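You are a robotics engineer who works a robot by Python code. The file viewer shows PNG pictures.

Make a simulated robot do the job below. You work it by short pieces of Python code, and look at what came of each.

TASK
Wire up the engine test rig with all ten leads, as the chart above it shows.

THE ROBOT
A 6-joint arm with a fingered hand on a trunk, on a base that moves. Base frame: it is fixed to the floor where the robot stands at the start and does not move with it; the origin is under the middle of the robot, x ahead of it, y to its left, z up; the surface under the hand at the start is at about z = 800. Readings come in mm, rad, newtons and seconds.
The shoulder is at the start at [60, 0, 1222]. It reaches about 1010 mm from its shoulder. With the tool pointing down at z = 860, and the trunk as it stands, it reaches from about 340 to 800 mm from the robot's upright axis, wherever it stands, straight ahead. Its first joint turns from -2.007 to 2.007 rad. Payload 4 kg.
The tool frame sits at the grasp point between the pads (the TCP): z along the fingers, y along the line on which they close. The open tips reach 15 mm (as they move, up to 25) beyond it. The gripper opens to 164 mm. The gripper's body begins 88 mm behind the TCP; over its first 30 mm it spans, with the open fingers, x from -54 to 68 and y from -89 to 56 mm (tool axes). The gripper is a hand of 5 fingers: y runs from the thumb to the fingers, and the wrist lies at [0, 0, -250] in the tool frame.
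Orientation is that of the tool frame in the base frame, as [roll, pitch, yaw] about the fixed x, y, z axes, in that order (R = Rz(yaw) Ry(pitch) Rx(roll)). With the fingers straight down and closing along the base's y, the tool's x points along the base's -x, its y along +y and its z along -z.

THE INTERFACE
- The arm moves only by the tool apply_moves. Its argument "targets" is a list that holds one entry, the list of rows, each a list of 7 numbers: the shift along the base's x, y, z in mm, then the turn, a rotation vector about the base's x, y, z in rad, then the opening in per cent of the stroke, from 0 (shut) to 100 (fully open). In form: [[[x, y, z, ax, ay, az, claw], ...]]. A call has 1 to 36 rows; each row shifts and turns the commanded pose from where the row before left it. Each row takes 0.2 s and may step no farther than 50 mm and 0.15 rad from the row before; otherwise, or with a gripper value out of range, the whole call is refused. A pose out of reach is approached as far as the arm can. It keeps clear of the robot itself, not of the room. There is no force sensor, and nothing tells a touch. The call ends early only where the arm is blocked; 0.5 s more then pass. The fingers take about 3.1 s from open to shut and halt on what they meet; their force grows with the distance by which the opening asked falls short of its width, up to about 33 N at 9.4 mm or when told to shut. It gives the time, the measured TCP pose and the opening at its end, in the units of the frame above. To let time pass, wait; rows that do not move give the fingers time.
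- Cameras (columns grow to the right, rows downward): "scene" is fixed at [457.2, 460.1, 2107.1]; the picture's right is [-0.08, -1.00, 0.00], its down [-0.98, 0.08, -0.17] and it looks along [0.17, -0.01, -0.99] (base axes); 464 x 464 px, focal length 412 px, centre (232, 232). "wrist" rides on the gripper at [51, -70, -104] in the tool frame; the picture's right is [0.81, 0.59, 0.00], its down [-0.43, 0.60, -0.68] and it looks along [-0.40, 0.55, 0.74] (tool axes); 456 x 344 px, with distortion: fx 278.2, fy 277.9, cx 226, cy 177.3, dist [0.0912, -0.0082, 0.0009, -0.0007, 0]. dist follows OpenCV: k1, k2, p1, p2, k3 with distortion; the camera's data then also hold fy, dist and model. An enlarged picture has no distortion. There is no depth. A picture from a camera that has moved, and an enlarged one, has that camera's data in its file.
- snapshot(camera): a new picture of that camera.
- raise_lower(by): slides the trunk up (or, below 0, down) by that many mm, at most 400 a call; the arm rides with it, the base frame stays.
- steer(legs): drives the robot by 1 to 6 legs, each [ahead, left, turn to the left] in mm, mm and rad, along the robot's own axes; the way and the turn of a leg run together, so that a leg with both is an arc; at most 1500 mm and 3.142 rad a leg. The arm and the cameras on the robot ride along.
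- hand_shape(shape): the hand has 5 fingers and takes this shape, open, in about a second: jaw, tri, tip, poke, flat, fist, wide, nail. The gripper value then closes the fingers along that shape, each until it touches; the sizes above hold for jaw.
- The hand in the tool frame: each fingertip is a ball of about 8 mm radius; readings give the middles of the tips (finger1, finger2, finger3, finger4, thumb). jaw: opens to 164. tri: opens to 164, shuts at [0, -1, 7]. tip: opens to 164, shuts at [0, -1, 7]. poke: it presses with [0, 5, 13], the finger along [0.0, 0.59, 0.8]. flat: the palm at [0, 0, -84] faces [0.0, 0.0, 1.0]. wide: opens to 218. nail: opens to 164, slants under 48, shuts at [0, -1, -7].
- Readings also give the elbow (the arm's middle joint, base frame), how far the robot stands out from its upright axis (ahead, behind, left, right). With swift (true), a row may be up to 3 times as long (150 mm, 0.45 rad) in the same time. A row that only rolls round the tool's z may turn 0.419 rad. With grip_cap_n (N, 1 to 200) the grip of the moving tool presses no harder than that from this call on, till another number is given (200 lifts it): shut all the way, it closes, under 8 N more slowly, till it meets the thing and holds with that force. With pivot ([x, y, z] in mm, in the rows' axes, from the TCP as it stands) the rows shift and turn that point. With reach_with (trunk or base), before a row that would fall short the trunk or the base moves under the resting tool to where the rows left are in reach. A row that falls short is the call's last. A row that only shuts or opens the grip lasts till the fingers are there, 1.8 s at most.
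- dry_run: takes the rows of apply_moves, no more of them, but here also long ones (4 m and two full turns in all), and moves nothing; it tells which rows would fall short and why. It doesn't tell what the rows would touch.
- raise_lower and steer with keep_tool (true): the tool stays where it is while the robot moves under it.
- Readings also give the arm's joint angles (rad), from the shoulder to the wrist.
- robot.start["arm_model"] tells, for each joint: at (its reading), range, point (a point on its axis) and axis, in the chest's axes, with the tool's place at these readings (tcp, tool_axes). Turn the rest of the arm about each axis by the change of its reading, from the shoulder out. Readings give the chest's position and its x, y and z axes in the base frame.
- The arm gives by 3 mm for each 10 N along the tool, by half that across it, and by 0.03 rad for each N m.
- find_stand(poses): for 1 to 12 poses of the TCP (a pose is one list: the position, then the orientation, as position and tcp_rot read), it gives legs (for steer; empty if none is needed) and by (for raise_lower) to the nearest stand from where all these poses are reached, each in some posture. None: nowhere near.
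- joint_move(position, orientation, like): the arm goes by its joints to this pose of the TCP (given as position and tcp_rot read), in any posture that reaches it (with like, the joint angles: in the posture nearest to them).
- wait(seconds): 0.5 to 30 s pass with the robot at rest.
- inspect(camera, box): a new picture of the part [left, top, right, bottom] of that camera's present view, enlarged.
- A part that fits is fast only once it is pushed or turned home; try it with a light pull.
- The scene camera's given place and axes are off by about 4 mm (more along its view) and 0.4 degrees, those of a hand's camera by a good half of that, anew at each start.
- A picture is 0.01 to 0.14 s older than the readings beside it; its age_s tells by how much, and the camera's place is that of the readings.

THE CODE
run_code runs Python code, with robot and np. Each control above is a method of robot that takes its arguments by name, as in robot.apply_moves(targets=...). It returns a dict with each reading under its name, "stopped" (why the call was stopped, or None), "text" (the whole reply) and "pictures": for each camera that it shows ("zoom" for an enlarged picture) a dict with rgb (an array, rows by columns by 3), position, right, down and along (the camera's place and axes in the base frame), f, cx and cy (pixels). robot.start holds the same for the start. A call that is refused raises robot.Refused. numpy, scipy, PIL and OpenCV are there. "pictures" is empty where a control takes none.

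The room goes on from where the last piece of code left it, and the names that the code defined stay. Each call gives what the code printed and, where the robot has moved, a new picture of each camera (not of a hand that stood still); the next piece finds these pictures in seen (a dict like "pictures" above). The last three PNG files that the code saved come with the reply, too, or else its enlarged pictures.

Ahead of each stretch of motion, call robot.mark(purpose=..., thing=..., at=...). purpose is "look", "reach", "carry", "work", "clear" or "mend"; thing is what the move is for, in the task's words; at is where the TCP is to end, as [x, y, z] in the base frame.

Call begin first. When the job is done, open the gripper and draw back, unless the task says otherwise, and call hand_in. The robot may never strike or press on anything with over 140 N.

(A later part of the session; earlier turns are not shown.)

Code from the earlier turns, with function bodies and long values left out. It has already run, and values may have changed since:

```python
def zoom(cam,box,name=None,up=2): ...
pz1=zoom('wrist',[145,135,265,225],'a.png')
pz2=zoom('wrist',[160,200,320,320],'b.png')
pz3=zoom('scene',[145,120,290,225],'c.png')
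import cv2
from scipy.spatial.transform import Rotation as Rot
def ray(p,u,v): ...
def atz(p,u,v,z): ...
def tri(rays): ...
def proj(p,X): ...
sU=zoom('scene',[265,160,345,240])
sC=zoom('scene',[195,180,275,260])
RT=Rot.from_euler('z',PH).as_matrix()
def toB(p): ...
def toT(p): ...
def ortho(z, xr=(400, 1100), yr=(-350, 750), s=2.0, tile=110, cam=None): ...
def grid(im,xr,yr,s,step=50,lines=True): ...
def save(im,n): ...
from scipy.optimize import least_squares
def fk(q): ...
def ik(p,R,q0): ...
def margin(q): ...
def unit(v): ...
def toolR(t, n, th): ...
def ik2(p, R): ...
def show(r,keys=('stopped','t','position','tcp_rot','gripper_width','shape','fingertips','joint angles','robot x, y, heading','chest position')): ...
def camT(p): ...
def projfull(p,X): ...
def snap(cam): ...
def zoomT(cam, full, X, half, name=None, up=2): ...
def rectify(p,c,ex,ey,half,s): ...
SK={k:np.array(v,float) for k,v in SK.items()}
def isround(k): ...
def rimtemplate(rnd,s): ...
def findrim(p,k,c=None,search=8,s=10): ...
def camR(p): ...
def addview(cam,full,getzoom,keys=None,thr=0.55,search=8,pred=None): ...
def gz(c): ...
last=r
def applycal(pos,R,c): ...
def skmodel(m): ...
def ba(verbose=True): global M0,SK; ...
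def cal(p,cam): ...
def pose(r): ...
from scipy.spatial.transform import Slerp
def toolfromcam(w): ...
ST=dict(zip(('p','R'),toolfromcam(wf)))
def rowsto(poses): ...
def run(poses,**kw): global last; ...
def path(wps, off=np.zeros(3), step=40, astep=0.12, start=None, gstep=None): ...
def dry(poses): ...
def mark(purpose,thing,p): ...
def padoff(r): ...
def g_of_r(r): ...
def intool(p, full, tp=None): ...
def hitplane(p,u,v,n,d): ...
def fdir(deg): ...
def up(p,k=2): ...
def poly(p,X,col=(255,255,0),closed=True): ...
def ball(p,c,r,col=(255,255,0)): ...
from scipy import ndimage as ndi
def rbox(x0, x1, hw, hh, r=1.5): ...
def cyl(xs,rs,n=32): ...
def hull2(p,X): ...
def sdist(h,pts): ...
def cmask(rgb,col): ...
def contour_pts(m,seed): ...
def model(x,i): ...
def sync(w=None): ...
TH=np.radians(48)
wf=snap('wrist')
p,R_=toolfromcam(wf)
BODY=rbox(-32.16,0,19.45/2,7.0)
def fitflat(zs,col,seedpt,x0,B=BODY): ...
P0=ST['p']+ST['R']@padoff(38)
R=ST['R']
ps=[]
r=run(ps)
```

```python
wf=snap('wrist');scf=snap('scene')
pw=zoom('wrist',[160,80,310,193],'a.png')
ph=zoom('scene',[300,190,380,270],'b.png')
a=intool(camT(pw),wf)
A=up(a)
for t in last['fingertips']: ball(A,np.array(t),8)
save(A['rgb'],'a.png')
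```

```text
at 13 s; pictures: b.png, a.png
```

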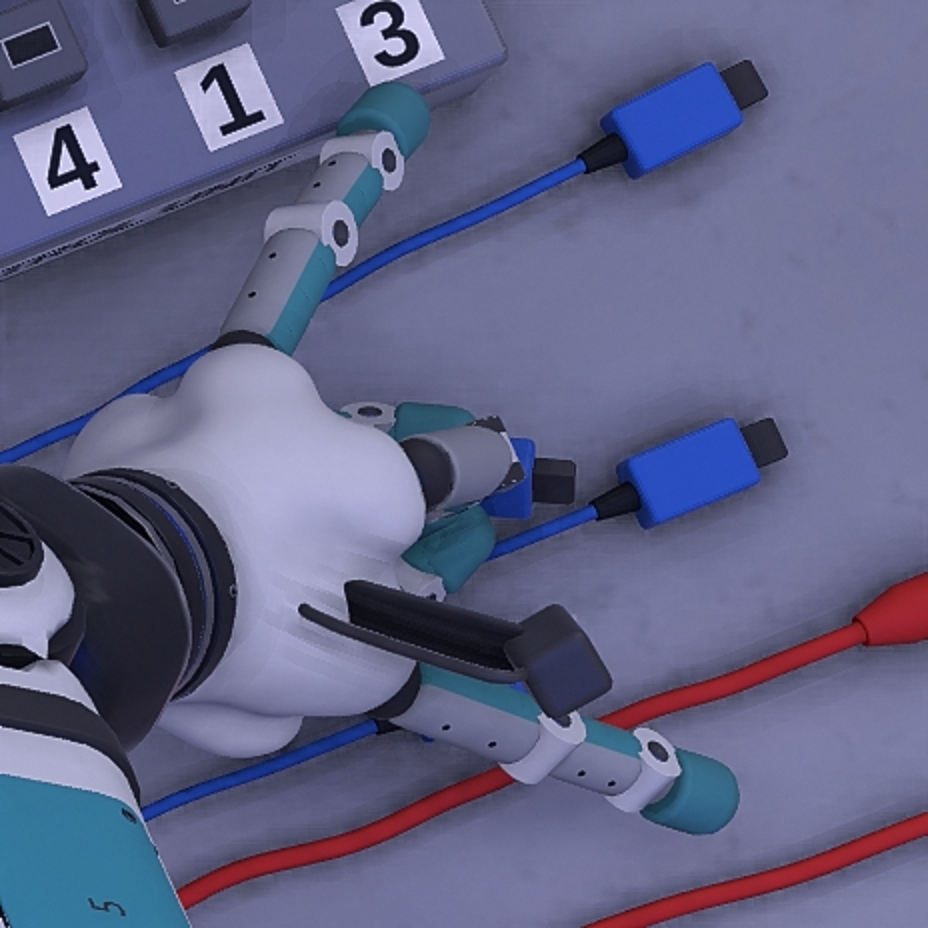

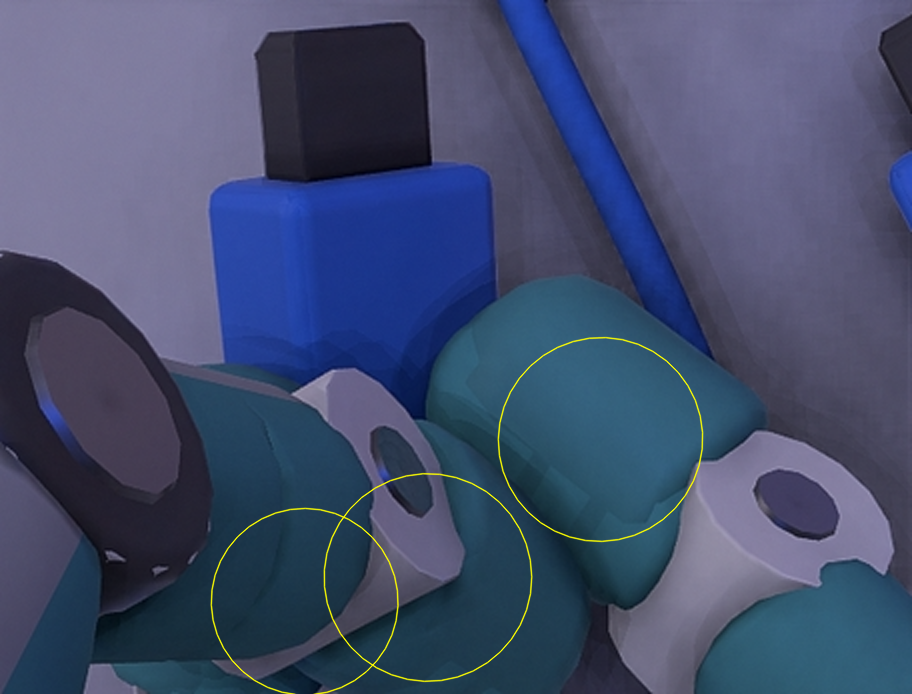

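```python
r=robot.snapshot(camera='wrist');print(r['text']);wf=camT(r['pictures']['wrist'])
pw=zoom('wrist',[110,50,380,254],'a.png')
```

```text
taken
at 13 s; pictures: a.png
```

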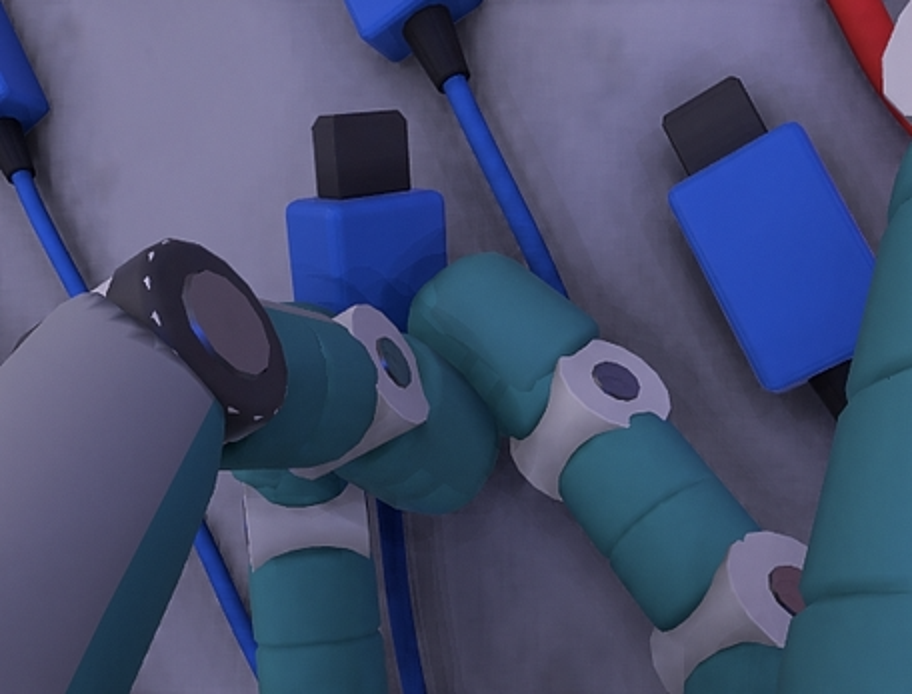

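```python
r=robot.wait(seconds=0.5);last=r;show(r,('t','gripper_width','fingertips'))
wf=snap('wrist');scf=snap('scene')
pw=zoom('wrist',[110,50,380,254],'a.png')
zw=cal(camT(pw),'wrist');zs=cal(camT(zoom('scene',[300,190,380,270],'b.png')),'scene')
```

```text
t 13.8
gripper_width 4.8
fingertips [[100.1, -31.9, -0.1], [10.0, 2.5, 4.4], [-8.9, -11.5, -6.9], [-93.4, -29.9, 3.3], [0.0, 10.8, -10.7]]
at 14 s; pictures: scene, wrist, a.png, b.png
```

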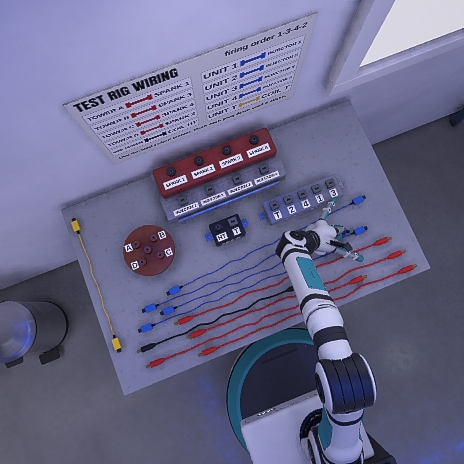

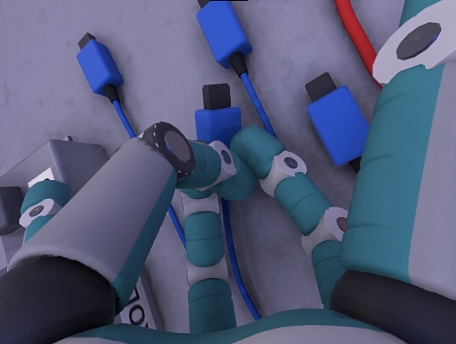

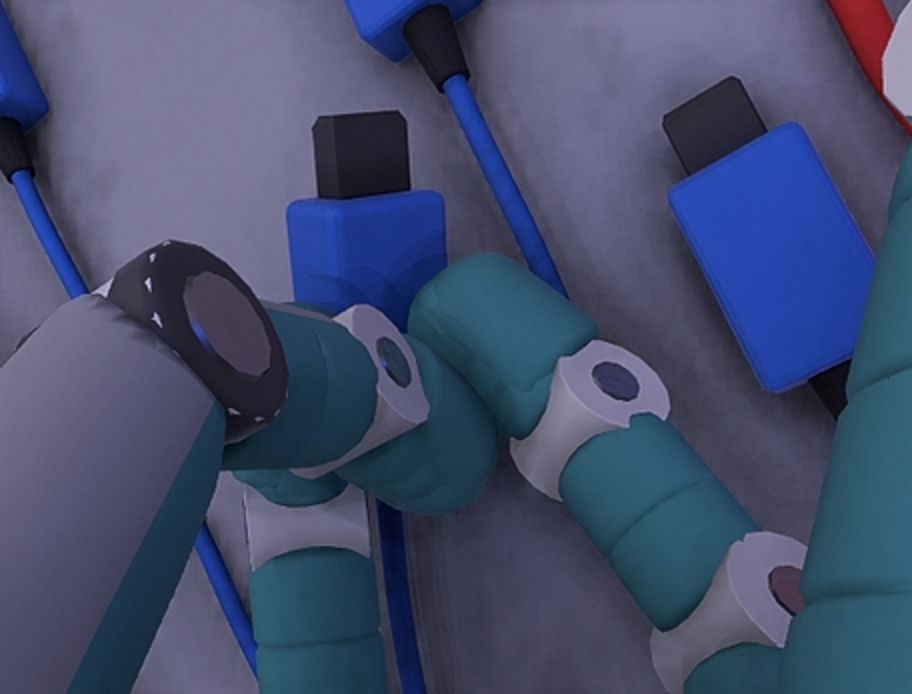

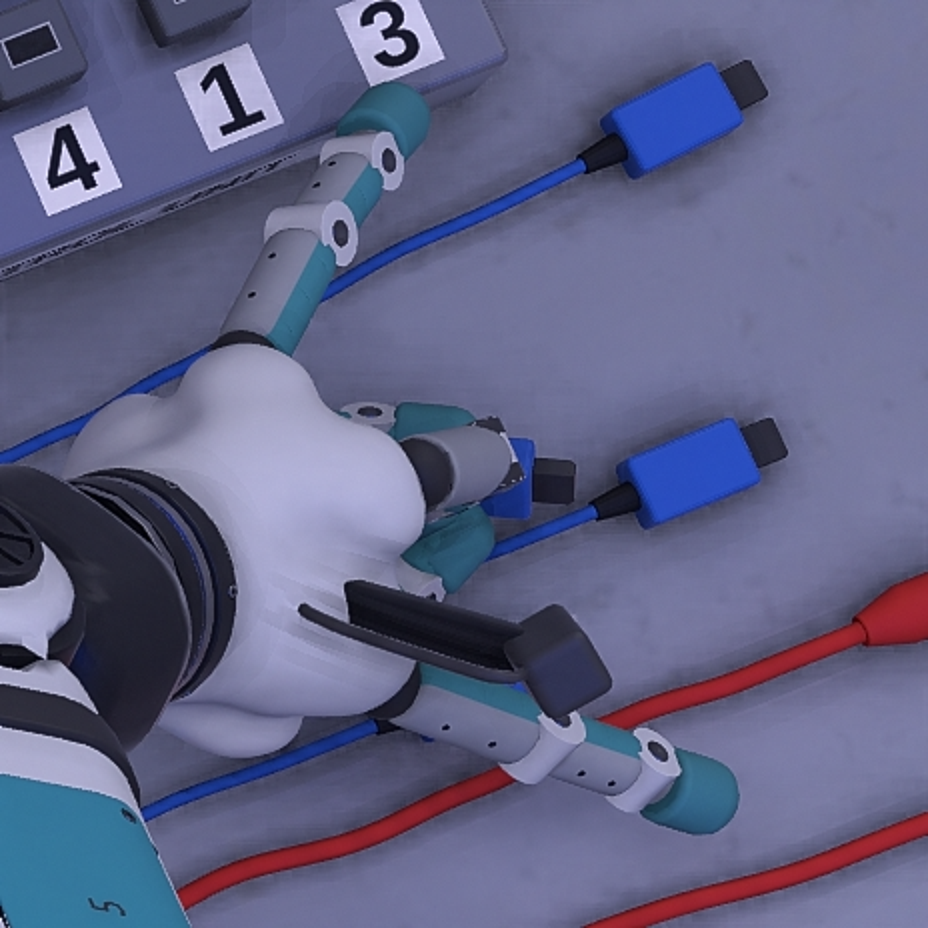

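```python
BLADE=np.concatenate([rbox(0,9,6,3,0.3),rbox(9,10.3,5,2.2,0.3)])
RBODY=cyl([0,-0.8,-33,-46],[7.6,8.4,8.4,4.6]);RPIN=cyl([0,12,13.3,14],[4,4,3.4,2.4])
def drawh(Z,X,col=(255,255,0)):
    h=hull2(Z,X);cv2.polylines(Z['rgb'],[np.round((h-.5)*16).astype(np.int32)],True,col,1,cv2.LINE_AA,4)
def dropnear(c,m,k=3):
    d=ndi.binary_dilation(m,iterations=k);H,W=m.shape
    ok=(c[:,0]>2)&(c[:,0]<W-2)&(c[:,1]>2)&(c[:,1]<H-2)
    c=c[ok];return c[~d[c[:,1].astype(int),c[:,0].astype(int)]]
def fit6(obs,p0,R0,prior=None,scales=(2,.5,.15)):
    # obs: (cam, model points, contour pts)
    def M(x): return p0+x[:3],Rot.from_rotvec(x[3:]).as_matrix()@R0
    def f(x):
        p,R=M(x)
        res=[sdist(hull2(z,B@R.T+p),c)*np.linalg.norm(z['position']-p0)/z['f'] for z,B,c in obs if len(c)]
        if prior: res.append(prior(p,R))
        return np.concatenate(res)
    x=np.zeros(6)
    for sc in scales: s=least_squares(f,x,loss='cauchy',f_scale=sc,x_scale=[1,1,1,.03,.03,.03]);x=s.x
    return (*M(x),s.cost,np.mean(abs(s.fun)<.25))
obs=[]
for z,sb,sk in ((zw,(360/2,240/2),(365/2,150/2)),(zs,(520/2,490/2),(555/2,480/2))):
    teal=cmask(z['rgb'],'teal');b=cmask(z['rgb'],'blue')
    hsv=cv2.cvtColor(z['rgb'],cv2.COLOR_RGB2HSV);dk=(hsv[...,2]<75)&~b
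    obs+=[(z,BODY,dropnear(contour_pts(b,sb),teal)[::3]),(z,BLADE,dropnear(contour_pts(dk,sk),b)[::3])]
tip=tri([ray(zw,360/2,116/2),ray(zs,574/2,480/2)]);fr=tri([ray(zw,364/2,205/2),ray(zs,530/2,480/2)]);print(tip,fr)
best=None
for roll in (-60,-30,0,30,60,90):
    R0=Rot.from_euler('ZYX',[-110,0,roll],degrees=True).as_matrix()
    o=fit6(obs,fr[0],R0);print(roll,o[0],Rot.from_matrix(o[1]).as_euler('ZYX',degrees=True),round(o[2],1),round(o[3],2))
    if best is None or o[2]<best[2]: best=o
p,R=best[:2];Z=up(zw);drawh(Z,BODY@R.T+p);drawh(Z,BLADE@R.T+p);save(Z['rgb'],'a.png')
tp,tR=toolfromcam(wf);print('tool',tR.T@(p-tp),(tR.T@R).round(2).tolist())
for t in last['fingertips']: print(R.T@(tp+tR@np.array(t)-p))
```

```text
(array([ 637.2, -117.5,  836.7]), [0.4, 0.4]) (array([ 641.6, -105.8,  837.9]), [0.7, 0.7])
-60 [ 641.7 -106.7  837.4] [-116.9  -14.3  -26.5] 11.3 0.44
-30 [ 641.7 -106.7  837.5] [-117.   -14.3  -26.5] 11.4 0.43
0 [ 641.1 -106.6  837.3] [-117.4  -14.1   14. ] 10.1 0.46
30 [ 641.1 -106.7  837.2] [-117.4  -14.1   14.3] 10.1 0.46
60 [ 641.4 -107.1  836.2] [-116.6  -14.5   70.1] 11.1 0.38
90 [ 641.4 -107.1  836.1] [-116.6  -14.5   71.8] 11.2 0.37
tool [  8.7 -19.8  14.6] [[0.45, -0.89, 0.11], [-0.75, -0.44, -0.48], [0.48, 0.13, -0.87]]
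[ 43.1 -77.6  28.8]
[-21.1 -12.4  -1.8]
[-24.5   9.1  12.7]
[-43.6  93.5   3.3]
[-39.1  -9.2   6.2]
at 14 s; pictures: a.png
```

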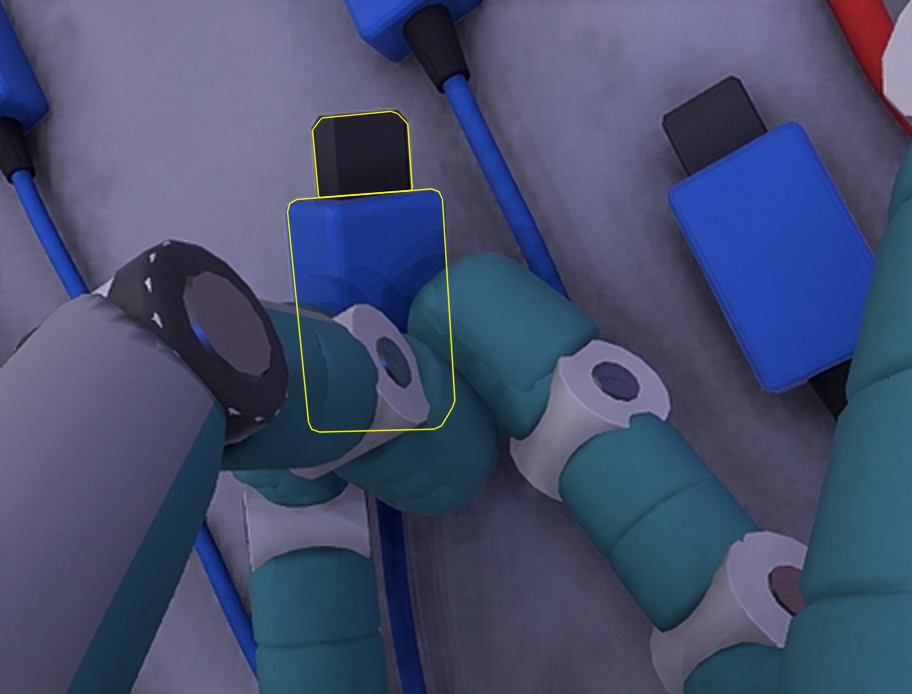

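```python
p0=ST['p'].copy();R=ST['R']
pin0=p0+R@padoff(30.6);print(pin0)
ps=[(p0+[0,3,-5],R,0),(p0+[0,6,-10],R,0),(p0+[0,6,-10],R,6),(p0+[0,6,-10],R,12),(p0+[0,6,-7],R,18),(p0+[0,5,-3],R,24),(p0+[0,3,2],R,30),(p0+[0,0,7],R,g_of_r(38)),(p0+[0,0,7],R,g_of_r(38))]
mark('mend','right plug of a blue lead',ps[-1][0])
r=run(ps,grip_cap_n=5); show(r,('fingertips',))
pw=zoom('wrist',[110,50,380,254],'a.png')
```

```text
[650.  -71.5 808. ]
t 17.1 err [0.3 0.3 4.5] rot mrad [0.2 2.  6.3] w 63.6 q [0.173, 0.529, 0.0, 1.833, -1.1, 0.96, -1.005]
fingertips [[113.3, -37.3, -10.8], [21.9, 30.9, 6.5], [-17.8, 39.8, 5.1], [-112.8, -35.6, -10.8], [-1.2, -38.0, 7.0]]
at 17 s; pictures: scene, wrist, a.png
```

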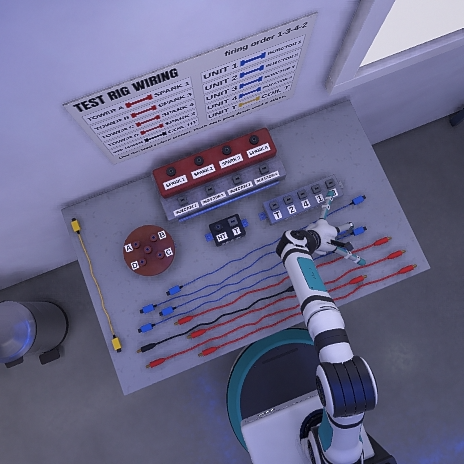

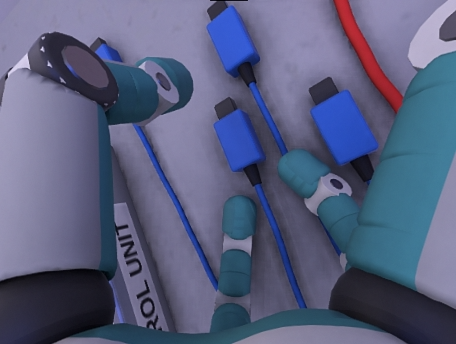

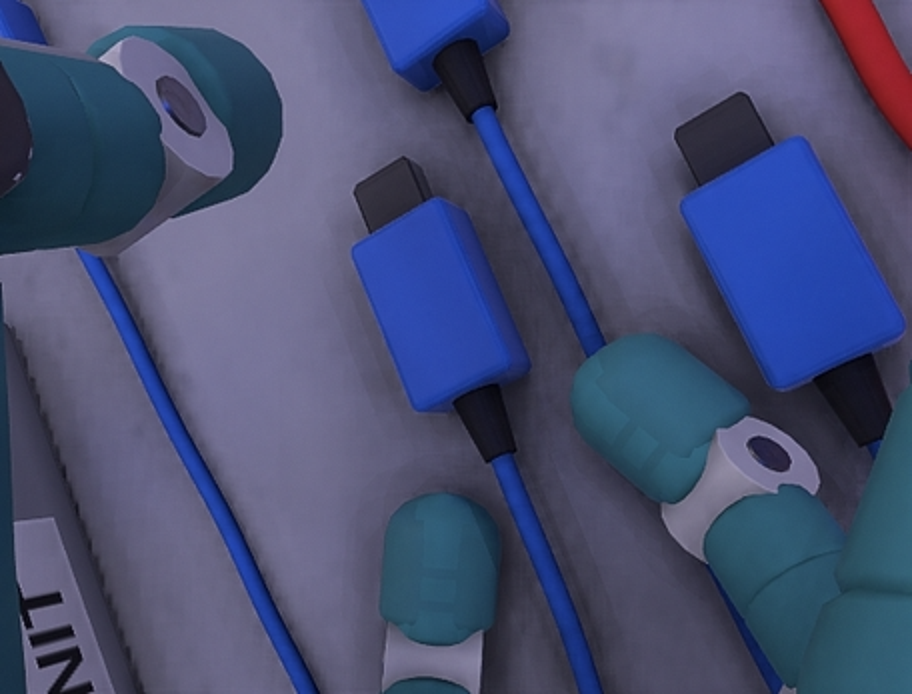

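```python
wf=snap('wrist')
def plugflat(full,cam,c,yaw,col='blue'):
    z=cal(zoomT(cam,full,[c[0],c[1],808],38),cam);B=BODY if col in('blue','yellow') else RBODY
    return fitflat([z],col,np.array([c[0],c[1],812.]),[c[0]+16*np.cos(yaw),c[1]+16*np.sin(yaw),807,yaw],B)
c=atz(cal(camT(pw),'wrist'),435/2,300/2,812);x=plugflat(wf,'wrist',c,-np.pi/2);print(x.round(2).tolist())
x1=plugflat(wf,'wrist',[597,-78],-np.pi/2);print(x1.round(2).tolist())
tp,tR=toolfromcam(wf);print(tp-ST['p'],[tp+tR@np.array(t) for t in last['fingertips'][1:3]])
```

```text
[650.08, -114.76, 807.85, -1.6]
[597.62, -92.99, 808.77, -1.57]
[-0.6  0.6  3.8] [array([627.4, -66.5, 814.6]), array([667.1, -59.4, 808.9])]
at 17 s; pictures: 149_zoom.png, 150_zoom.png
```

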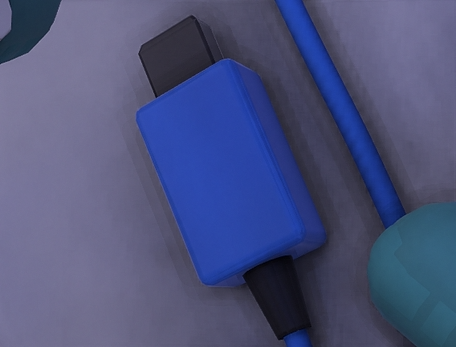

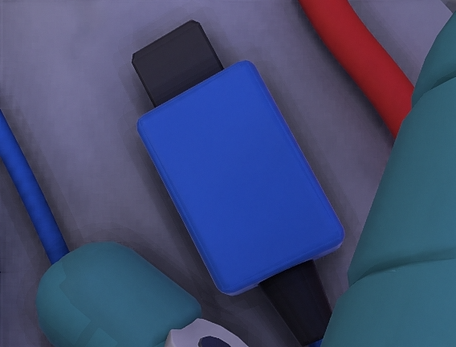

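```python
R=ST['R']
ps=path([([650,-75,818],R,g_of_r(38),10),([650,-91.5,816],R,g_of_r(38),10),([650,-91.5,809.5],R,g_of_r(38),5)],off=padoff(38))
P0=np.array([650,-91.5,809.5])
for f,rr in ((.33,35.5),(.66,33),(1,30.6)):
    ps.append((P0+f*np.array([0,0,-1.3])-R@padoff(rr),R,g_of_r(rr)))
ps+=[(ps[-1][0],R,g_of_r(26))]*2
mark('reach','right plug of a blue lead',ps[-1][0])
r=run(ps,grip_cap_n=5); show(r,('fingertips',))
pw=zoom('wrist',[110,50,380,254],'a.png')
```

```text
t 20.7 err [-1.6  0.1  3. ] rot mrad [-2.8  4.   5.3] w 38.3 q [0.211, 0.55, 0.0, 1.824, -1.127, 0.932, -1.005]
fingertips [[96.6, -31.7, 1.1], [15.9, 19.4, 4.6], [-16.8, 19.0, 5.0], [-97.8, -32.0, 1.0], [-0.2, -19.8, 3.7]]
at 21 s; pictures: scene, wrist, a.png
```

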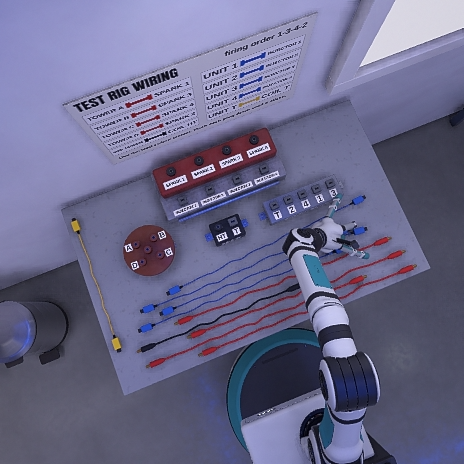

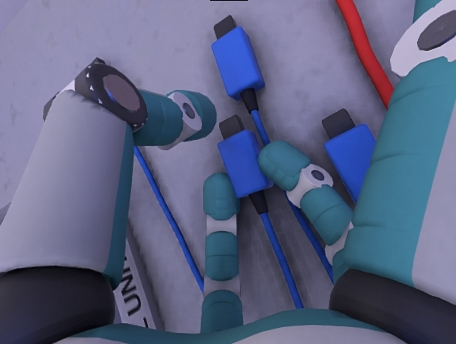

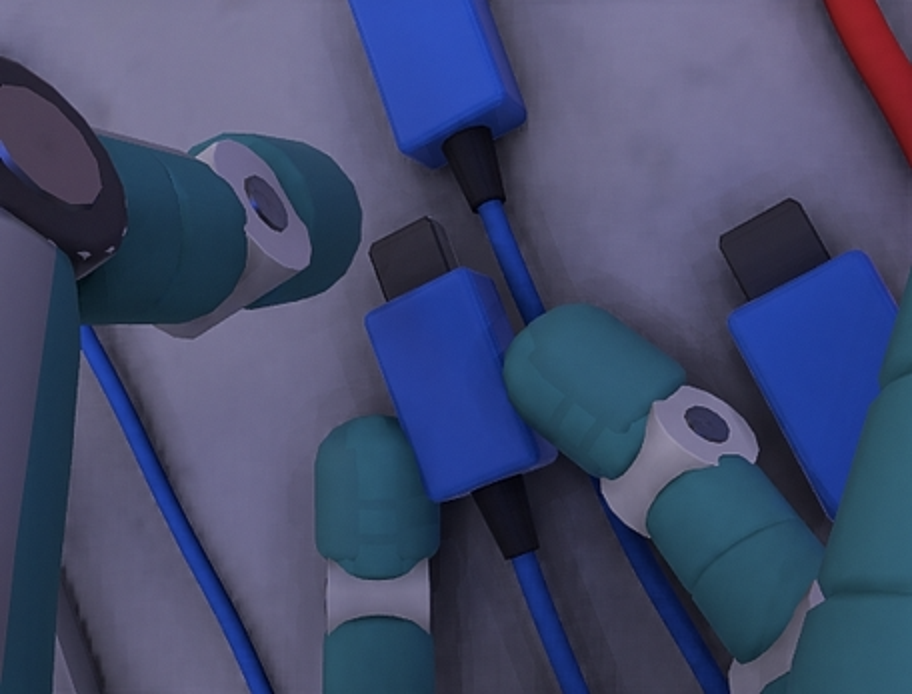

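```python
def largest_in(m,poly_):
    mk=np.zeros(m.shape,np.uint8);cv2.fillConvexPoly(mk,np.round(poly_).astype(np.int32),1)
    lab,n=ndi.label(m)
    if n==0: return None
    cnt=np.bincount(lab[mk>0],minlength=n+1);cnt[0]=0
    if cnt.max()<20: return None
    return lab==cnt.argmax()
def cont(mm):
    mm=cv2.resize(mm.astype(np.uint8)*255,None,fx=2,fy=2,interpolation=cv2.INTER_LINEAR)>127
    return (max(cv2.findContours(mm.astype(np.uint8),cv2.RETR_EXTERNAL,cv2.CHAIN_APPROX_NONE)[0],key=len)[:,0,:]+.5)/2
def parts(col): return (BODY,BLADE) if col in('blue','yellow') else (RBODY,RPIN)
def plugobs(z,col,p,R,usetip=True):
    B,T=parts(col);rgb=z['rgb'];teal=cmask(rgb,'teal');b=cmask(rgb,col);hsv=cv2.cvtColor(cv2.GaussianBlur(rgb,(0,0),.7),cv2.COLOR_RGB2HSV).astype(int)
    if col=='black': b&=~teal
    obs=[]
    m=largest_in(b,hull2(z,B@R.T+p))
    if m is not None: obs.append((z,B,dropnear(cont(m),teal&~m)[::3]))
    if usetip:
        dk=((hsv[...,2]<72)&(hsv[...,1]<110)) if col in('blue','yellow') else ((hsv[...,0]>5)&(hsv[...,0]<30)&(hsv[...,1]>50))
        m=largest_in(dk&~b&~teal,hull2(z,T@R.T+p))
        if m is not None: obs.append((z,T,dropnear(cont(m),(b|teal)&~m)[::3]))
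    return obs
def plugR(th):  # plug axes in the tool frame
    t=np.array([0,-np.cos(th),np.sin(th)]);n=np.array([0,-np.sin(th),-np.cos(th)]);return np.stack([t,np.cross(n,t),n],1)
HP={}
def inhand(col,full=None,th=None,d=22,name='a.png',usetip=True,init=None,tips=None):
    full=full or snap('wrist');ft=np.array(tips or last['fingertips']);mid=(ft[1]+ft[2])/2
    if init is None: R0=plugR(th or TH);p0=mid+R0[:,0]*d
    else: p0,R0=init
    tp,tR=toolfromcam(full)
    zz=zoomT('wrist',full,tp+tR@(p0-R0[:,0]*10),45);z=intool(zz,full)
    rnd=col in('red','black')
    def prior(p,R):
        a=R.T@(ft[1]-p);b=R.T@(ft[2]-p)
        o=[(a[1]+b[1])*0.5,(a[2]+b[2])*0.15]
        if rnd: o.append(20*R[:,2]@[1,0,0])
        return np.array(o)
    p,R=p0,R0
    for it in range(2):
        obs=plugobs(z,col,p,R,usetip);p,R,c,q=fit6(obs,p,R,prior)
    Z=up(z)
    for X in parts(col): drawh(Z,X@R.T+p)
    if name: save(Z['rgb'],name)
    HP.update(p=p,R=R,col=col);t=R[:,0]
    print('inhand p',p,'theta',round(np.degrees(np.arctan2(t[2],-t[1])),1),'yaw',round(np.degrees(np.arcsin(t[0])),1),'roll',round(np.degrees(np.arcsin(R[0,2])),1),'q',round(q,2),'tips',[R.T@(ft[i]-p) for i in (1,2,4)])
    return p,R
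inhand('blue');
```

```text
inhand p [ 2.5  3.9 24.4] theta 42.2 yaw 5.2 roll 4.1 q 0.64 tips [array([-23.5, -15.2,   5.4]), array([-25.9,  17.3,   3. ]), array([ 3.4,  5.3, 31. ])]
at 21 s; pictures: a.png
```

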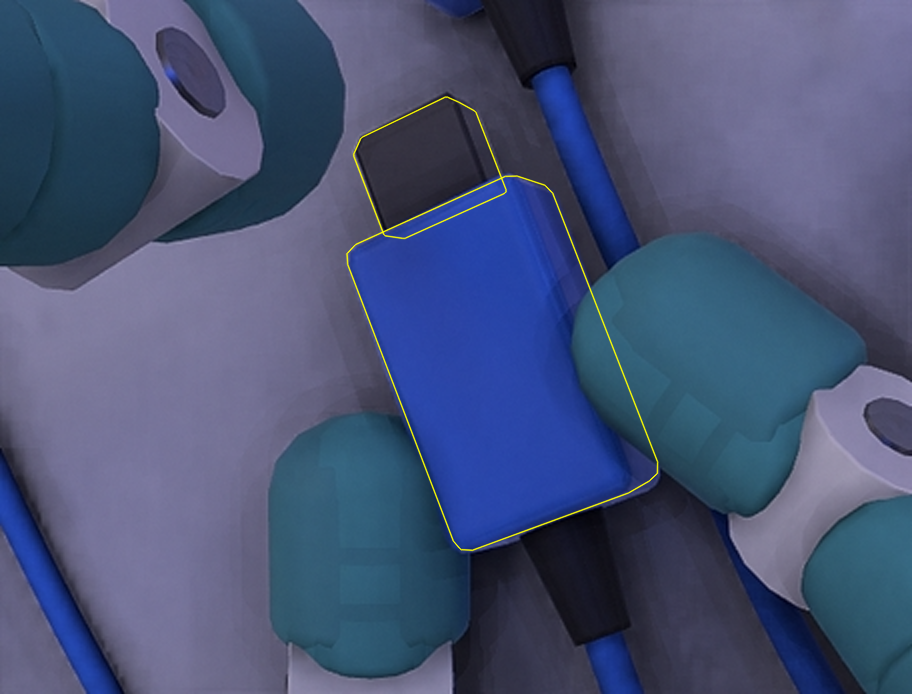

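```python
p0=ST['p'].copy();R=ST['R']
ps=[(p0+[0,0,6],R,ST['g']),(p0+[0,2,14],R,ST['g']),(p0+[0,4,22],R,16),(p0+[0,6,30],R,10),(p0+[0,6,30],R,0)]
mark('carry','right plug of a blue lead',ps[-1][0])
r=run(ps); show(r,('fingertips',))
r=robot.wait(seconds=0.5);last=r; show(r,('gripper_width','fingertips',))
inhand('blue');
```

```text
t 27.0 err [-0.6  0.1  2.8] rot mrad [-2.8  4.   5.3] w 36.7 q [0.199, 0.492, 0.0, 1.822, -1.084, 0.967, -1.065]
fingertips [[93.9, -30.3, 2.6], [16.2, 18.3, 6.0], [-16.8, 19.0, 5.0], [-93.5, -30.1, 2.7], [0.2, -19.1, 3.9]]
gripper_width 36.7
fingertips [[93.9, -30.3, 2.6], [16.2, 18.3, 6.0], [-16.8, 19.0, 5.0], [-93.5, -30.1, 2.7], [0.2, -19.1, 3.9]]
inhand p [ 2.7  2.3 23.3] theta 41.3 yaw 4.4 roll 6.0 q 0.79 tips [array([-22.3, -14.9,   4. ]), array([-26. ,  17.7,   0.9]), array([ 3.1,  5.7, 28.3])]
at 28 s; pictures: scene, wrist, a.png
```

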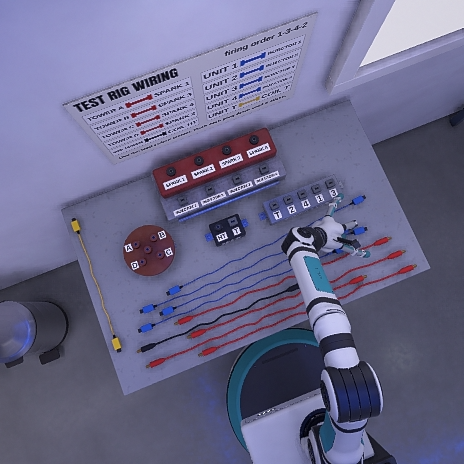

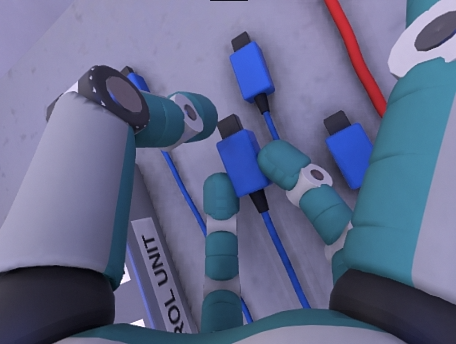

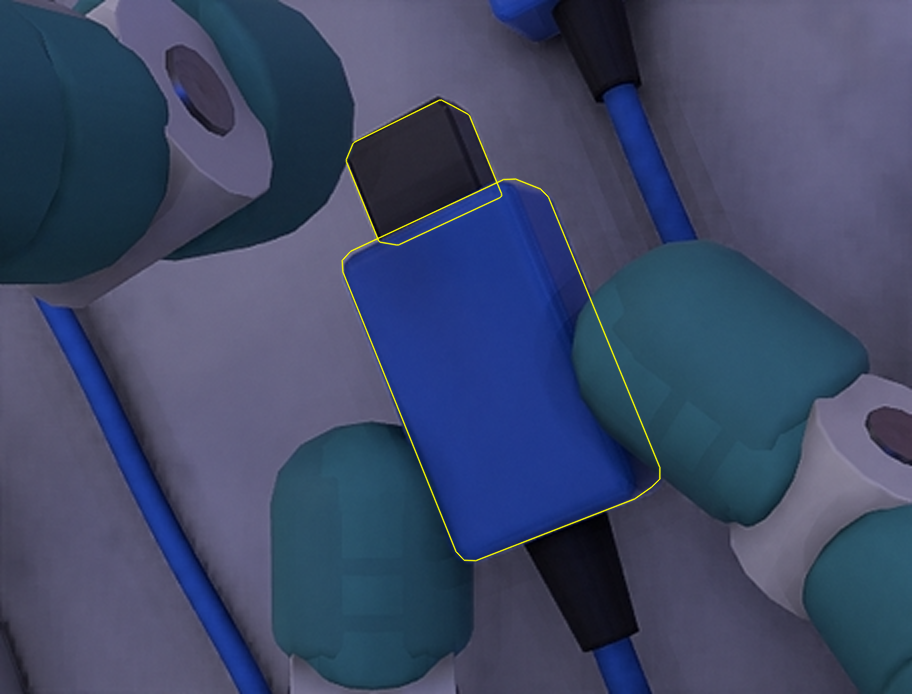

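```python
C=lambda p,c:cal(camT(p),c)
for nm,(a,u,v,b,u2,v2) in {'inj':(pz3,194,744,pz2,806,421),'inj2':(pz3,347,683,pz2,690,373),'spark':(pz3,132,574,pz2,710,567),'sp2':(pz3,272,519,pz2,603,530),'unit':(sU,777,434,pz1,285,245),'coil':(sC,461,642,pz2,777,186),'rail':(pz3,858,525,pz2,270,122)}.items():
    print(nm,*tri([ray(C(a,'scene'),u/2,v/2),ray(C(b,'wrist'),u2/2,v2/2)]))
s3=C(pz3,'scene')
for nm,(u,v,z) in {'engFL':(152,775,860),'engFR':(905,472,860),'engRL':(38,480,860),'covFL':(108,612,908),'covFR':(842,330,908),'covRR':(775,178,908),'coilRL':(408,800,850),'coilRR':(597,728,850),'coilFR':(644,858,850),'unitRL':(757,655,838),'unitFL':(812,792,838)}.items(): print(nm,atz(s3,u/2,v/2,z))
print(atz(C(sU,'scene'),912/2,402/2,838))
for k in SK: print(k,SK[k],end='; ')
```

```text
inj [878.1 367.4 858.4] [0.2, 0.2]
inj2 [879.7 287.8 858.3] [0.8, 0.8]
spark [952.7 363.1 908. ] [0.0, 0.0]
sp2 [954.4 292.3 907.8] [1.3, 1.3]
unit [ 755.9 -110.7  838.9] [0.5, 0.5]
coil [756.2 219.3 850.2] [0.1, 0.1]
rail [863.9  24.7 840.5] [0.2, 0.2]
engFL [871.2 391.2 860. ]
engFR [875.8  -3.  860. ]
engRL [1029.6  391.7  860. ]
covFL [939.7 379.9 908. ]
covFR [939.6   9.1 908. ]
covRR [1021.9    9.2  908. ]
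coilRL [816.2 281.6 850. ]
coilRR [815.2 183.7 850. ]
coilFR [747.6 186.7 850. ]
unitRL [822.2  95.8 838. ]
unitFL [749.   97.3 838. ]
[ 750.9 -149.2  838. ]
UT [798.3  69.8 853.9]; U2 [798.4  21.9 853.9]; U4 [798.4 -25.9 853.9]; U1 [798.4 -73.8 853.9]; U3 [ 798.5 -121.6  853.9]; CT [796.2 209.4 865.9]; HT [796.2 257.2 869.9]; I1 [911.7 328.  881.9]; S1 [997.5 328.1 917.7]; I2 [911.8 238.3 881.9]; S2 [997.6 238.4 917.7]; I3 [911.9 148.6 881.9]; S3 [997.6 148.7 917.7]; I4 [911.9  58.9 881.9]; S4 [997.7  59.  917.7]; TM [808.  477.4 888.1]; TA [836.2 505.7 882.1]; TB [836.2 449.2 882.1]; TC [779.8 449.2 882.1]; TD [779.7 505.6 882.1];
at 28 s; pictures: none, as the robot has not moved
```

```python
BOX={'table':((436,1050),(-315,703),(700,800)),'unit':((749,823),(-150,98),(800,838)),'coil':((746,817),(183,283),(800,850)),'engine':((871,1031),(-4,392),(800,858)),
'rail':((857,871),(22,365),(833,848)),'cover':((938,1023),(7,382),(858,908)),'wall':((1056,1200),(-900,1200),(0,2000))}
PLUGGED={}
def clear_sd(P):
    out={}
    def bx(b):
        lo=np.array([x[0] for x in b]);hi=np.array([x[1] for x in b]);d=np.maximum(lo-P,P-hi);return np.linalg.norm(np.maximum(d,0),axis=1)+np.minimum(d.max(1),0)
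    def cy(c,r,z0,z1):
        d=np.stack([np.hypot(P[:,0]-c[0],P[:,1]-c[1])-r,np.maximum(z0-P[:,2],P[:,2]-z1)],1);return np.linalg.norm(np.maximum(d,0),axis=1)+np.minimum(d.max(1),0)
    for k,b in BOX.items(): out[k]=bx(b)
    out['cap']=cy(SK['TM'],78,800,868)
    for k,s in SK.items():
        out[k]=cy(s,14.5 if k[0]=='S' else 11.5,s[2]-25,s[2]) if isround(k) else bx(((s[0]-12,s[0]+12),(s[1]-12,s[1]+12),(s[2]-25,s[2])))
        if k in PLUGGED:
            out['plug'+k]=np.minimum(cy(s,8.5,s[2],s[2]+36),cy(s,5,s[2],s[2]+47)) if isround(k) else np.minimum(bx(((s[0]-7,s[0]+7),(s[1]-10,s[1]+10),(s[2],s[2]+32))),cy(s,4,s[2],s[2]+44))
    return out
FANG=[-18,54,126,198,-90]
def handspheres(tips):
    S=[];N=[]
    for i,t in enumerate(np.array(tips,float)):
        e,_=fdir(FANG[i]);b=48*e+[0,0,-88];d=t-b;L=np.linalg.norm(d);u=d/L;w=unit(e-(e@u)*u)
        a=(52**2-55.5**2+L*L)/(2*L);pip=b+a*u+np.sqrt(max(52**2-a*a,0))*w;dip=pip+(t-pip)*0.61+w*2.5
        for A,B,r0,r1,n in ((b,pip,10,9.5,5),(pip,dip,9.5,9,3),(dip,t,9,8,3)):
            for f in np.linspace(0,1,n+1)[1:]: S.append([*(A+f*(B-A)),r0+f*(r1-r0)]);N.append('f%d'%(i+1))
        for z in (-98,-115,-130): S.append([*(40*e+[0,0,z]),17]);N.append('palm')
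    for c in ([51,-70,-104],[54,-74,-112]): S.append([*c,19]);N.append('cam')
    for z in (-160,-200,-250): S.append([0,0,z,48]);N.append('wrist')
    return np.array(S),N
def clearance(poses,tips=None,n=4,skip=()):
    S,N=handspheres(tips if tips is not None else last['fingertips']);res={}
    for j,(p,R,g) in enumerate(poses):
        for k,d in clear_sd(S[:,:3]@R.T+p).items():
            if k in skip: continue
            d=d-S[:,3];i=d.argmin()
            if k not in res or d[i]<res[k][0]: res[k]=(round(float(d[i]),1),N[i],j)
    return sorted(res.items(),key=lambda x:x[1][0])[:n]
def insertpose(k,h,ndir=(-1,0,0),hp=None):
    # tool pose that holds the plug upright with its front face h above socket k
    hp=hp or HP;t=np.array([0,0,-1.]);n=unit(ndir);Rp=np.stack([t,np.cross(n,t),n],1)
    R=Rp@hp['R'].T;return SK[k]+[0,0,h]-R@hp['p'],R
p1,R1=insertpose('I4',35)
print(clearance([(*insertpose('I4',0),0)]))
pin=(np.array(last['fingertips'][1])+last['fingertips'][2])/2
cur=ST['p']+ST['R']@pin
Rm=lambda f:Slerp([0,1],Rot.from_matrix([ST['R'],R1]))(f).as_matrix()
tgt=p1+R1@pin
ps=path([(cur+[10,15,70],Rm(.1),0),([780,10,985],Rm(.7),0),(tgt+[-15,0,25],R1,0),(tgt,R1,0,15)],off=pin)
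print(len(ps),clearance(ps),dry(ps)[:200])
```

```text
[('engine', (0.2, 'f1', 0)), ('rail', (8.1, 'f1', 0)), ('I4', (8.3, 'f5', 0)), ('cover', (19.0, 'f3', 0))]
21 [('I4', (27.8, 'f5', 20)), ('I3', (30.4, 'f1', 20)), ('engine', (33.5, 'f1', 20)), ('cover', (35.3, 'f2', 20))] every row is in reach
fingertips at the last pose, as now bent (base frame): [[785.0, 393.0, 901.0], [846.0, 338.0, 942.0], [858.0, 308.0, 945.0], [858.0, 222.0, 916.0], [828.0, 311.0, 915.0]]
at 30 s; pictures: scene, wrist
```

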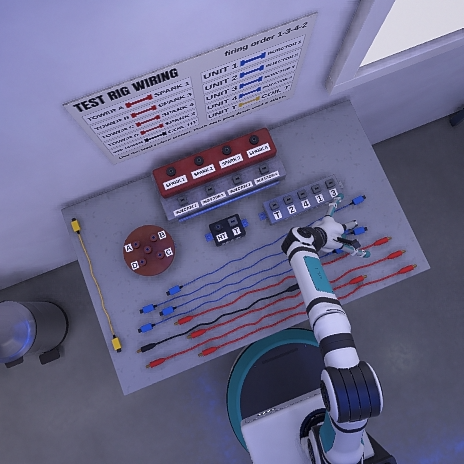

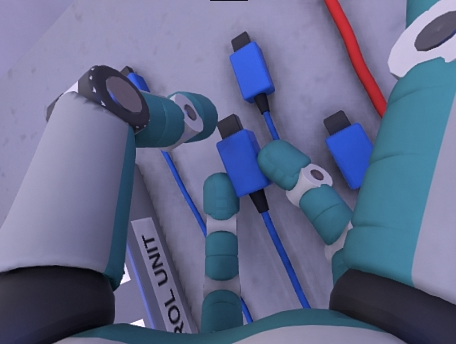

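```python
def chest():
    return toT(last['chest position']),RT.T@np.array(last['chest axes']).T
def joints(poses):
    c,Rc=chest();q=np.array(last['joint angles']);Q=[];E=0
    for p,R,g in poses:
        q,e=ik(Rc.T@(p-c),Rc.T@R,q);Q.append(q);E=max(E,e)
    Q=np.array(Q)
    return dict(err=round(E,1),margin=round(min(margin(q) for q in Q),2),j6min=round(abs(Q[:,5]).min(),2),dq=round(abs(np.diff(np.vstack([last['joint angles'],Q]),axis=0)).max(),2),end=Q[-1].round(2).tolist())
J=joints(ps);print(J)
assert J['dq']<0.6
mark('carry','blue plug to INJECTOR 4',ps[-1][0])
r=run(ps); show(r,('fingertips',))
wf=snap('wrist');inhand('blue',wf,init=(HP['p'],HP['R']));
```

```text
{'err': np.float64(0.0), 'margin': np.float64(0.41), 'j6min': np.float64(0.31), 'dq': np.float64(0.16), 'end': [0.25, 0.56, 0.0, 1.53, 0.8, 0.31, -1.07]}
t 34.7 err [-1.2  1.4  2.5] rot mrad [-3.4  3.4  5.2] w 36.6 q [0.248, 0.55, 0.0, 1.536, 0.789, 0.316, -1.07]
fingertips [[93.9, -30.3, 2.6], [15.4, 17.8, 5.3], [-16.8, 19.0, 5.0], [-93.5, -30.1, 2.7], [0.2, -19.1, 3.9]]
inhand p [ 1.1 -0.7 21.2] theta 30.2 yaw 3.2 roll 19.5 q 0.32 tips [array([-23.2, -13.2,   9.4]), array([-26.1,  16.9,  -1.6]), array([ 7.1,  9.3, 22.4])]
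at 35 s; pictures: scene, wrist, a.png
```

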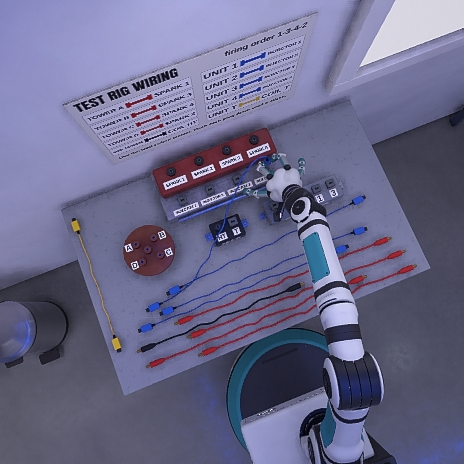

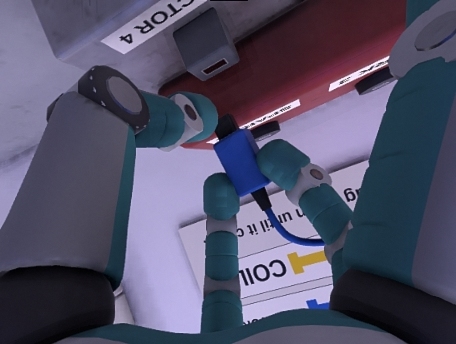

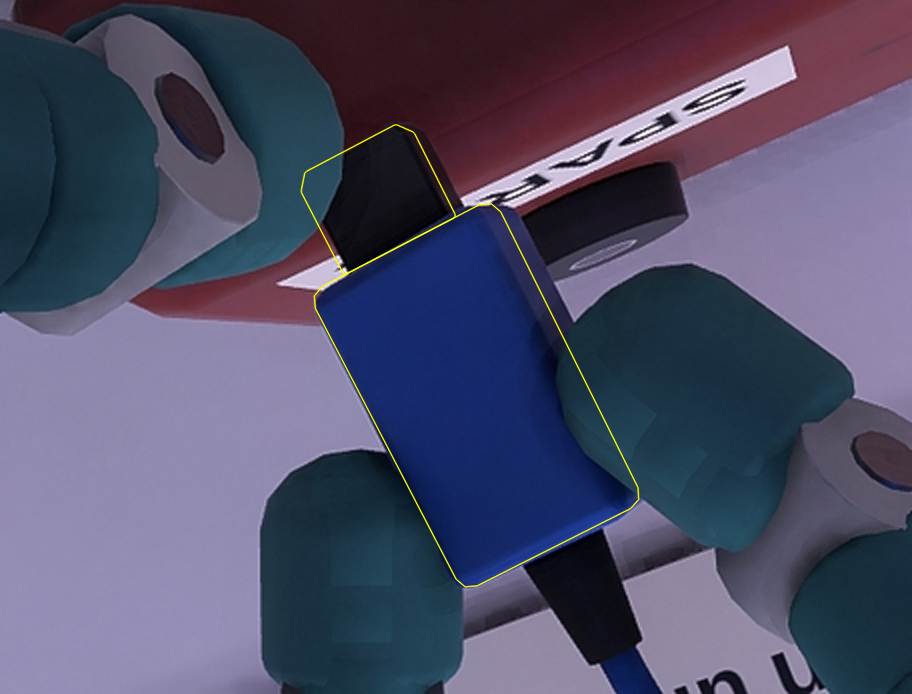

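```python
scf=snap('scene')
zs=zoomT('scene',scf,[912,59,930],100,'a.png')
pw=zoom('wrist',[130,0,370,250],'b.png')
print(addview('wrist',wf,lambda c:zoomT('wrist',wf,c,25),keys=['I4','I3','S3','S4']))
o=ortho(806,(400,1100),(-350,750),1.2,tile=160);save(grid(o,(400,1100),(-350,750),1.2,50,False),'c.png')
```

```text
{'I4': ([-3.3, 5.9], 0.58)}
at 41 s; pictures: a.png, b.png, c.png
```

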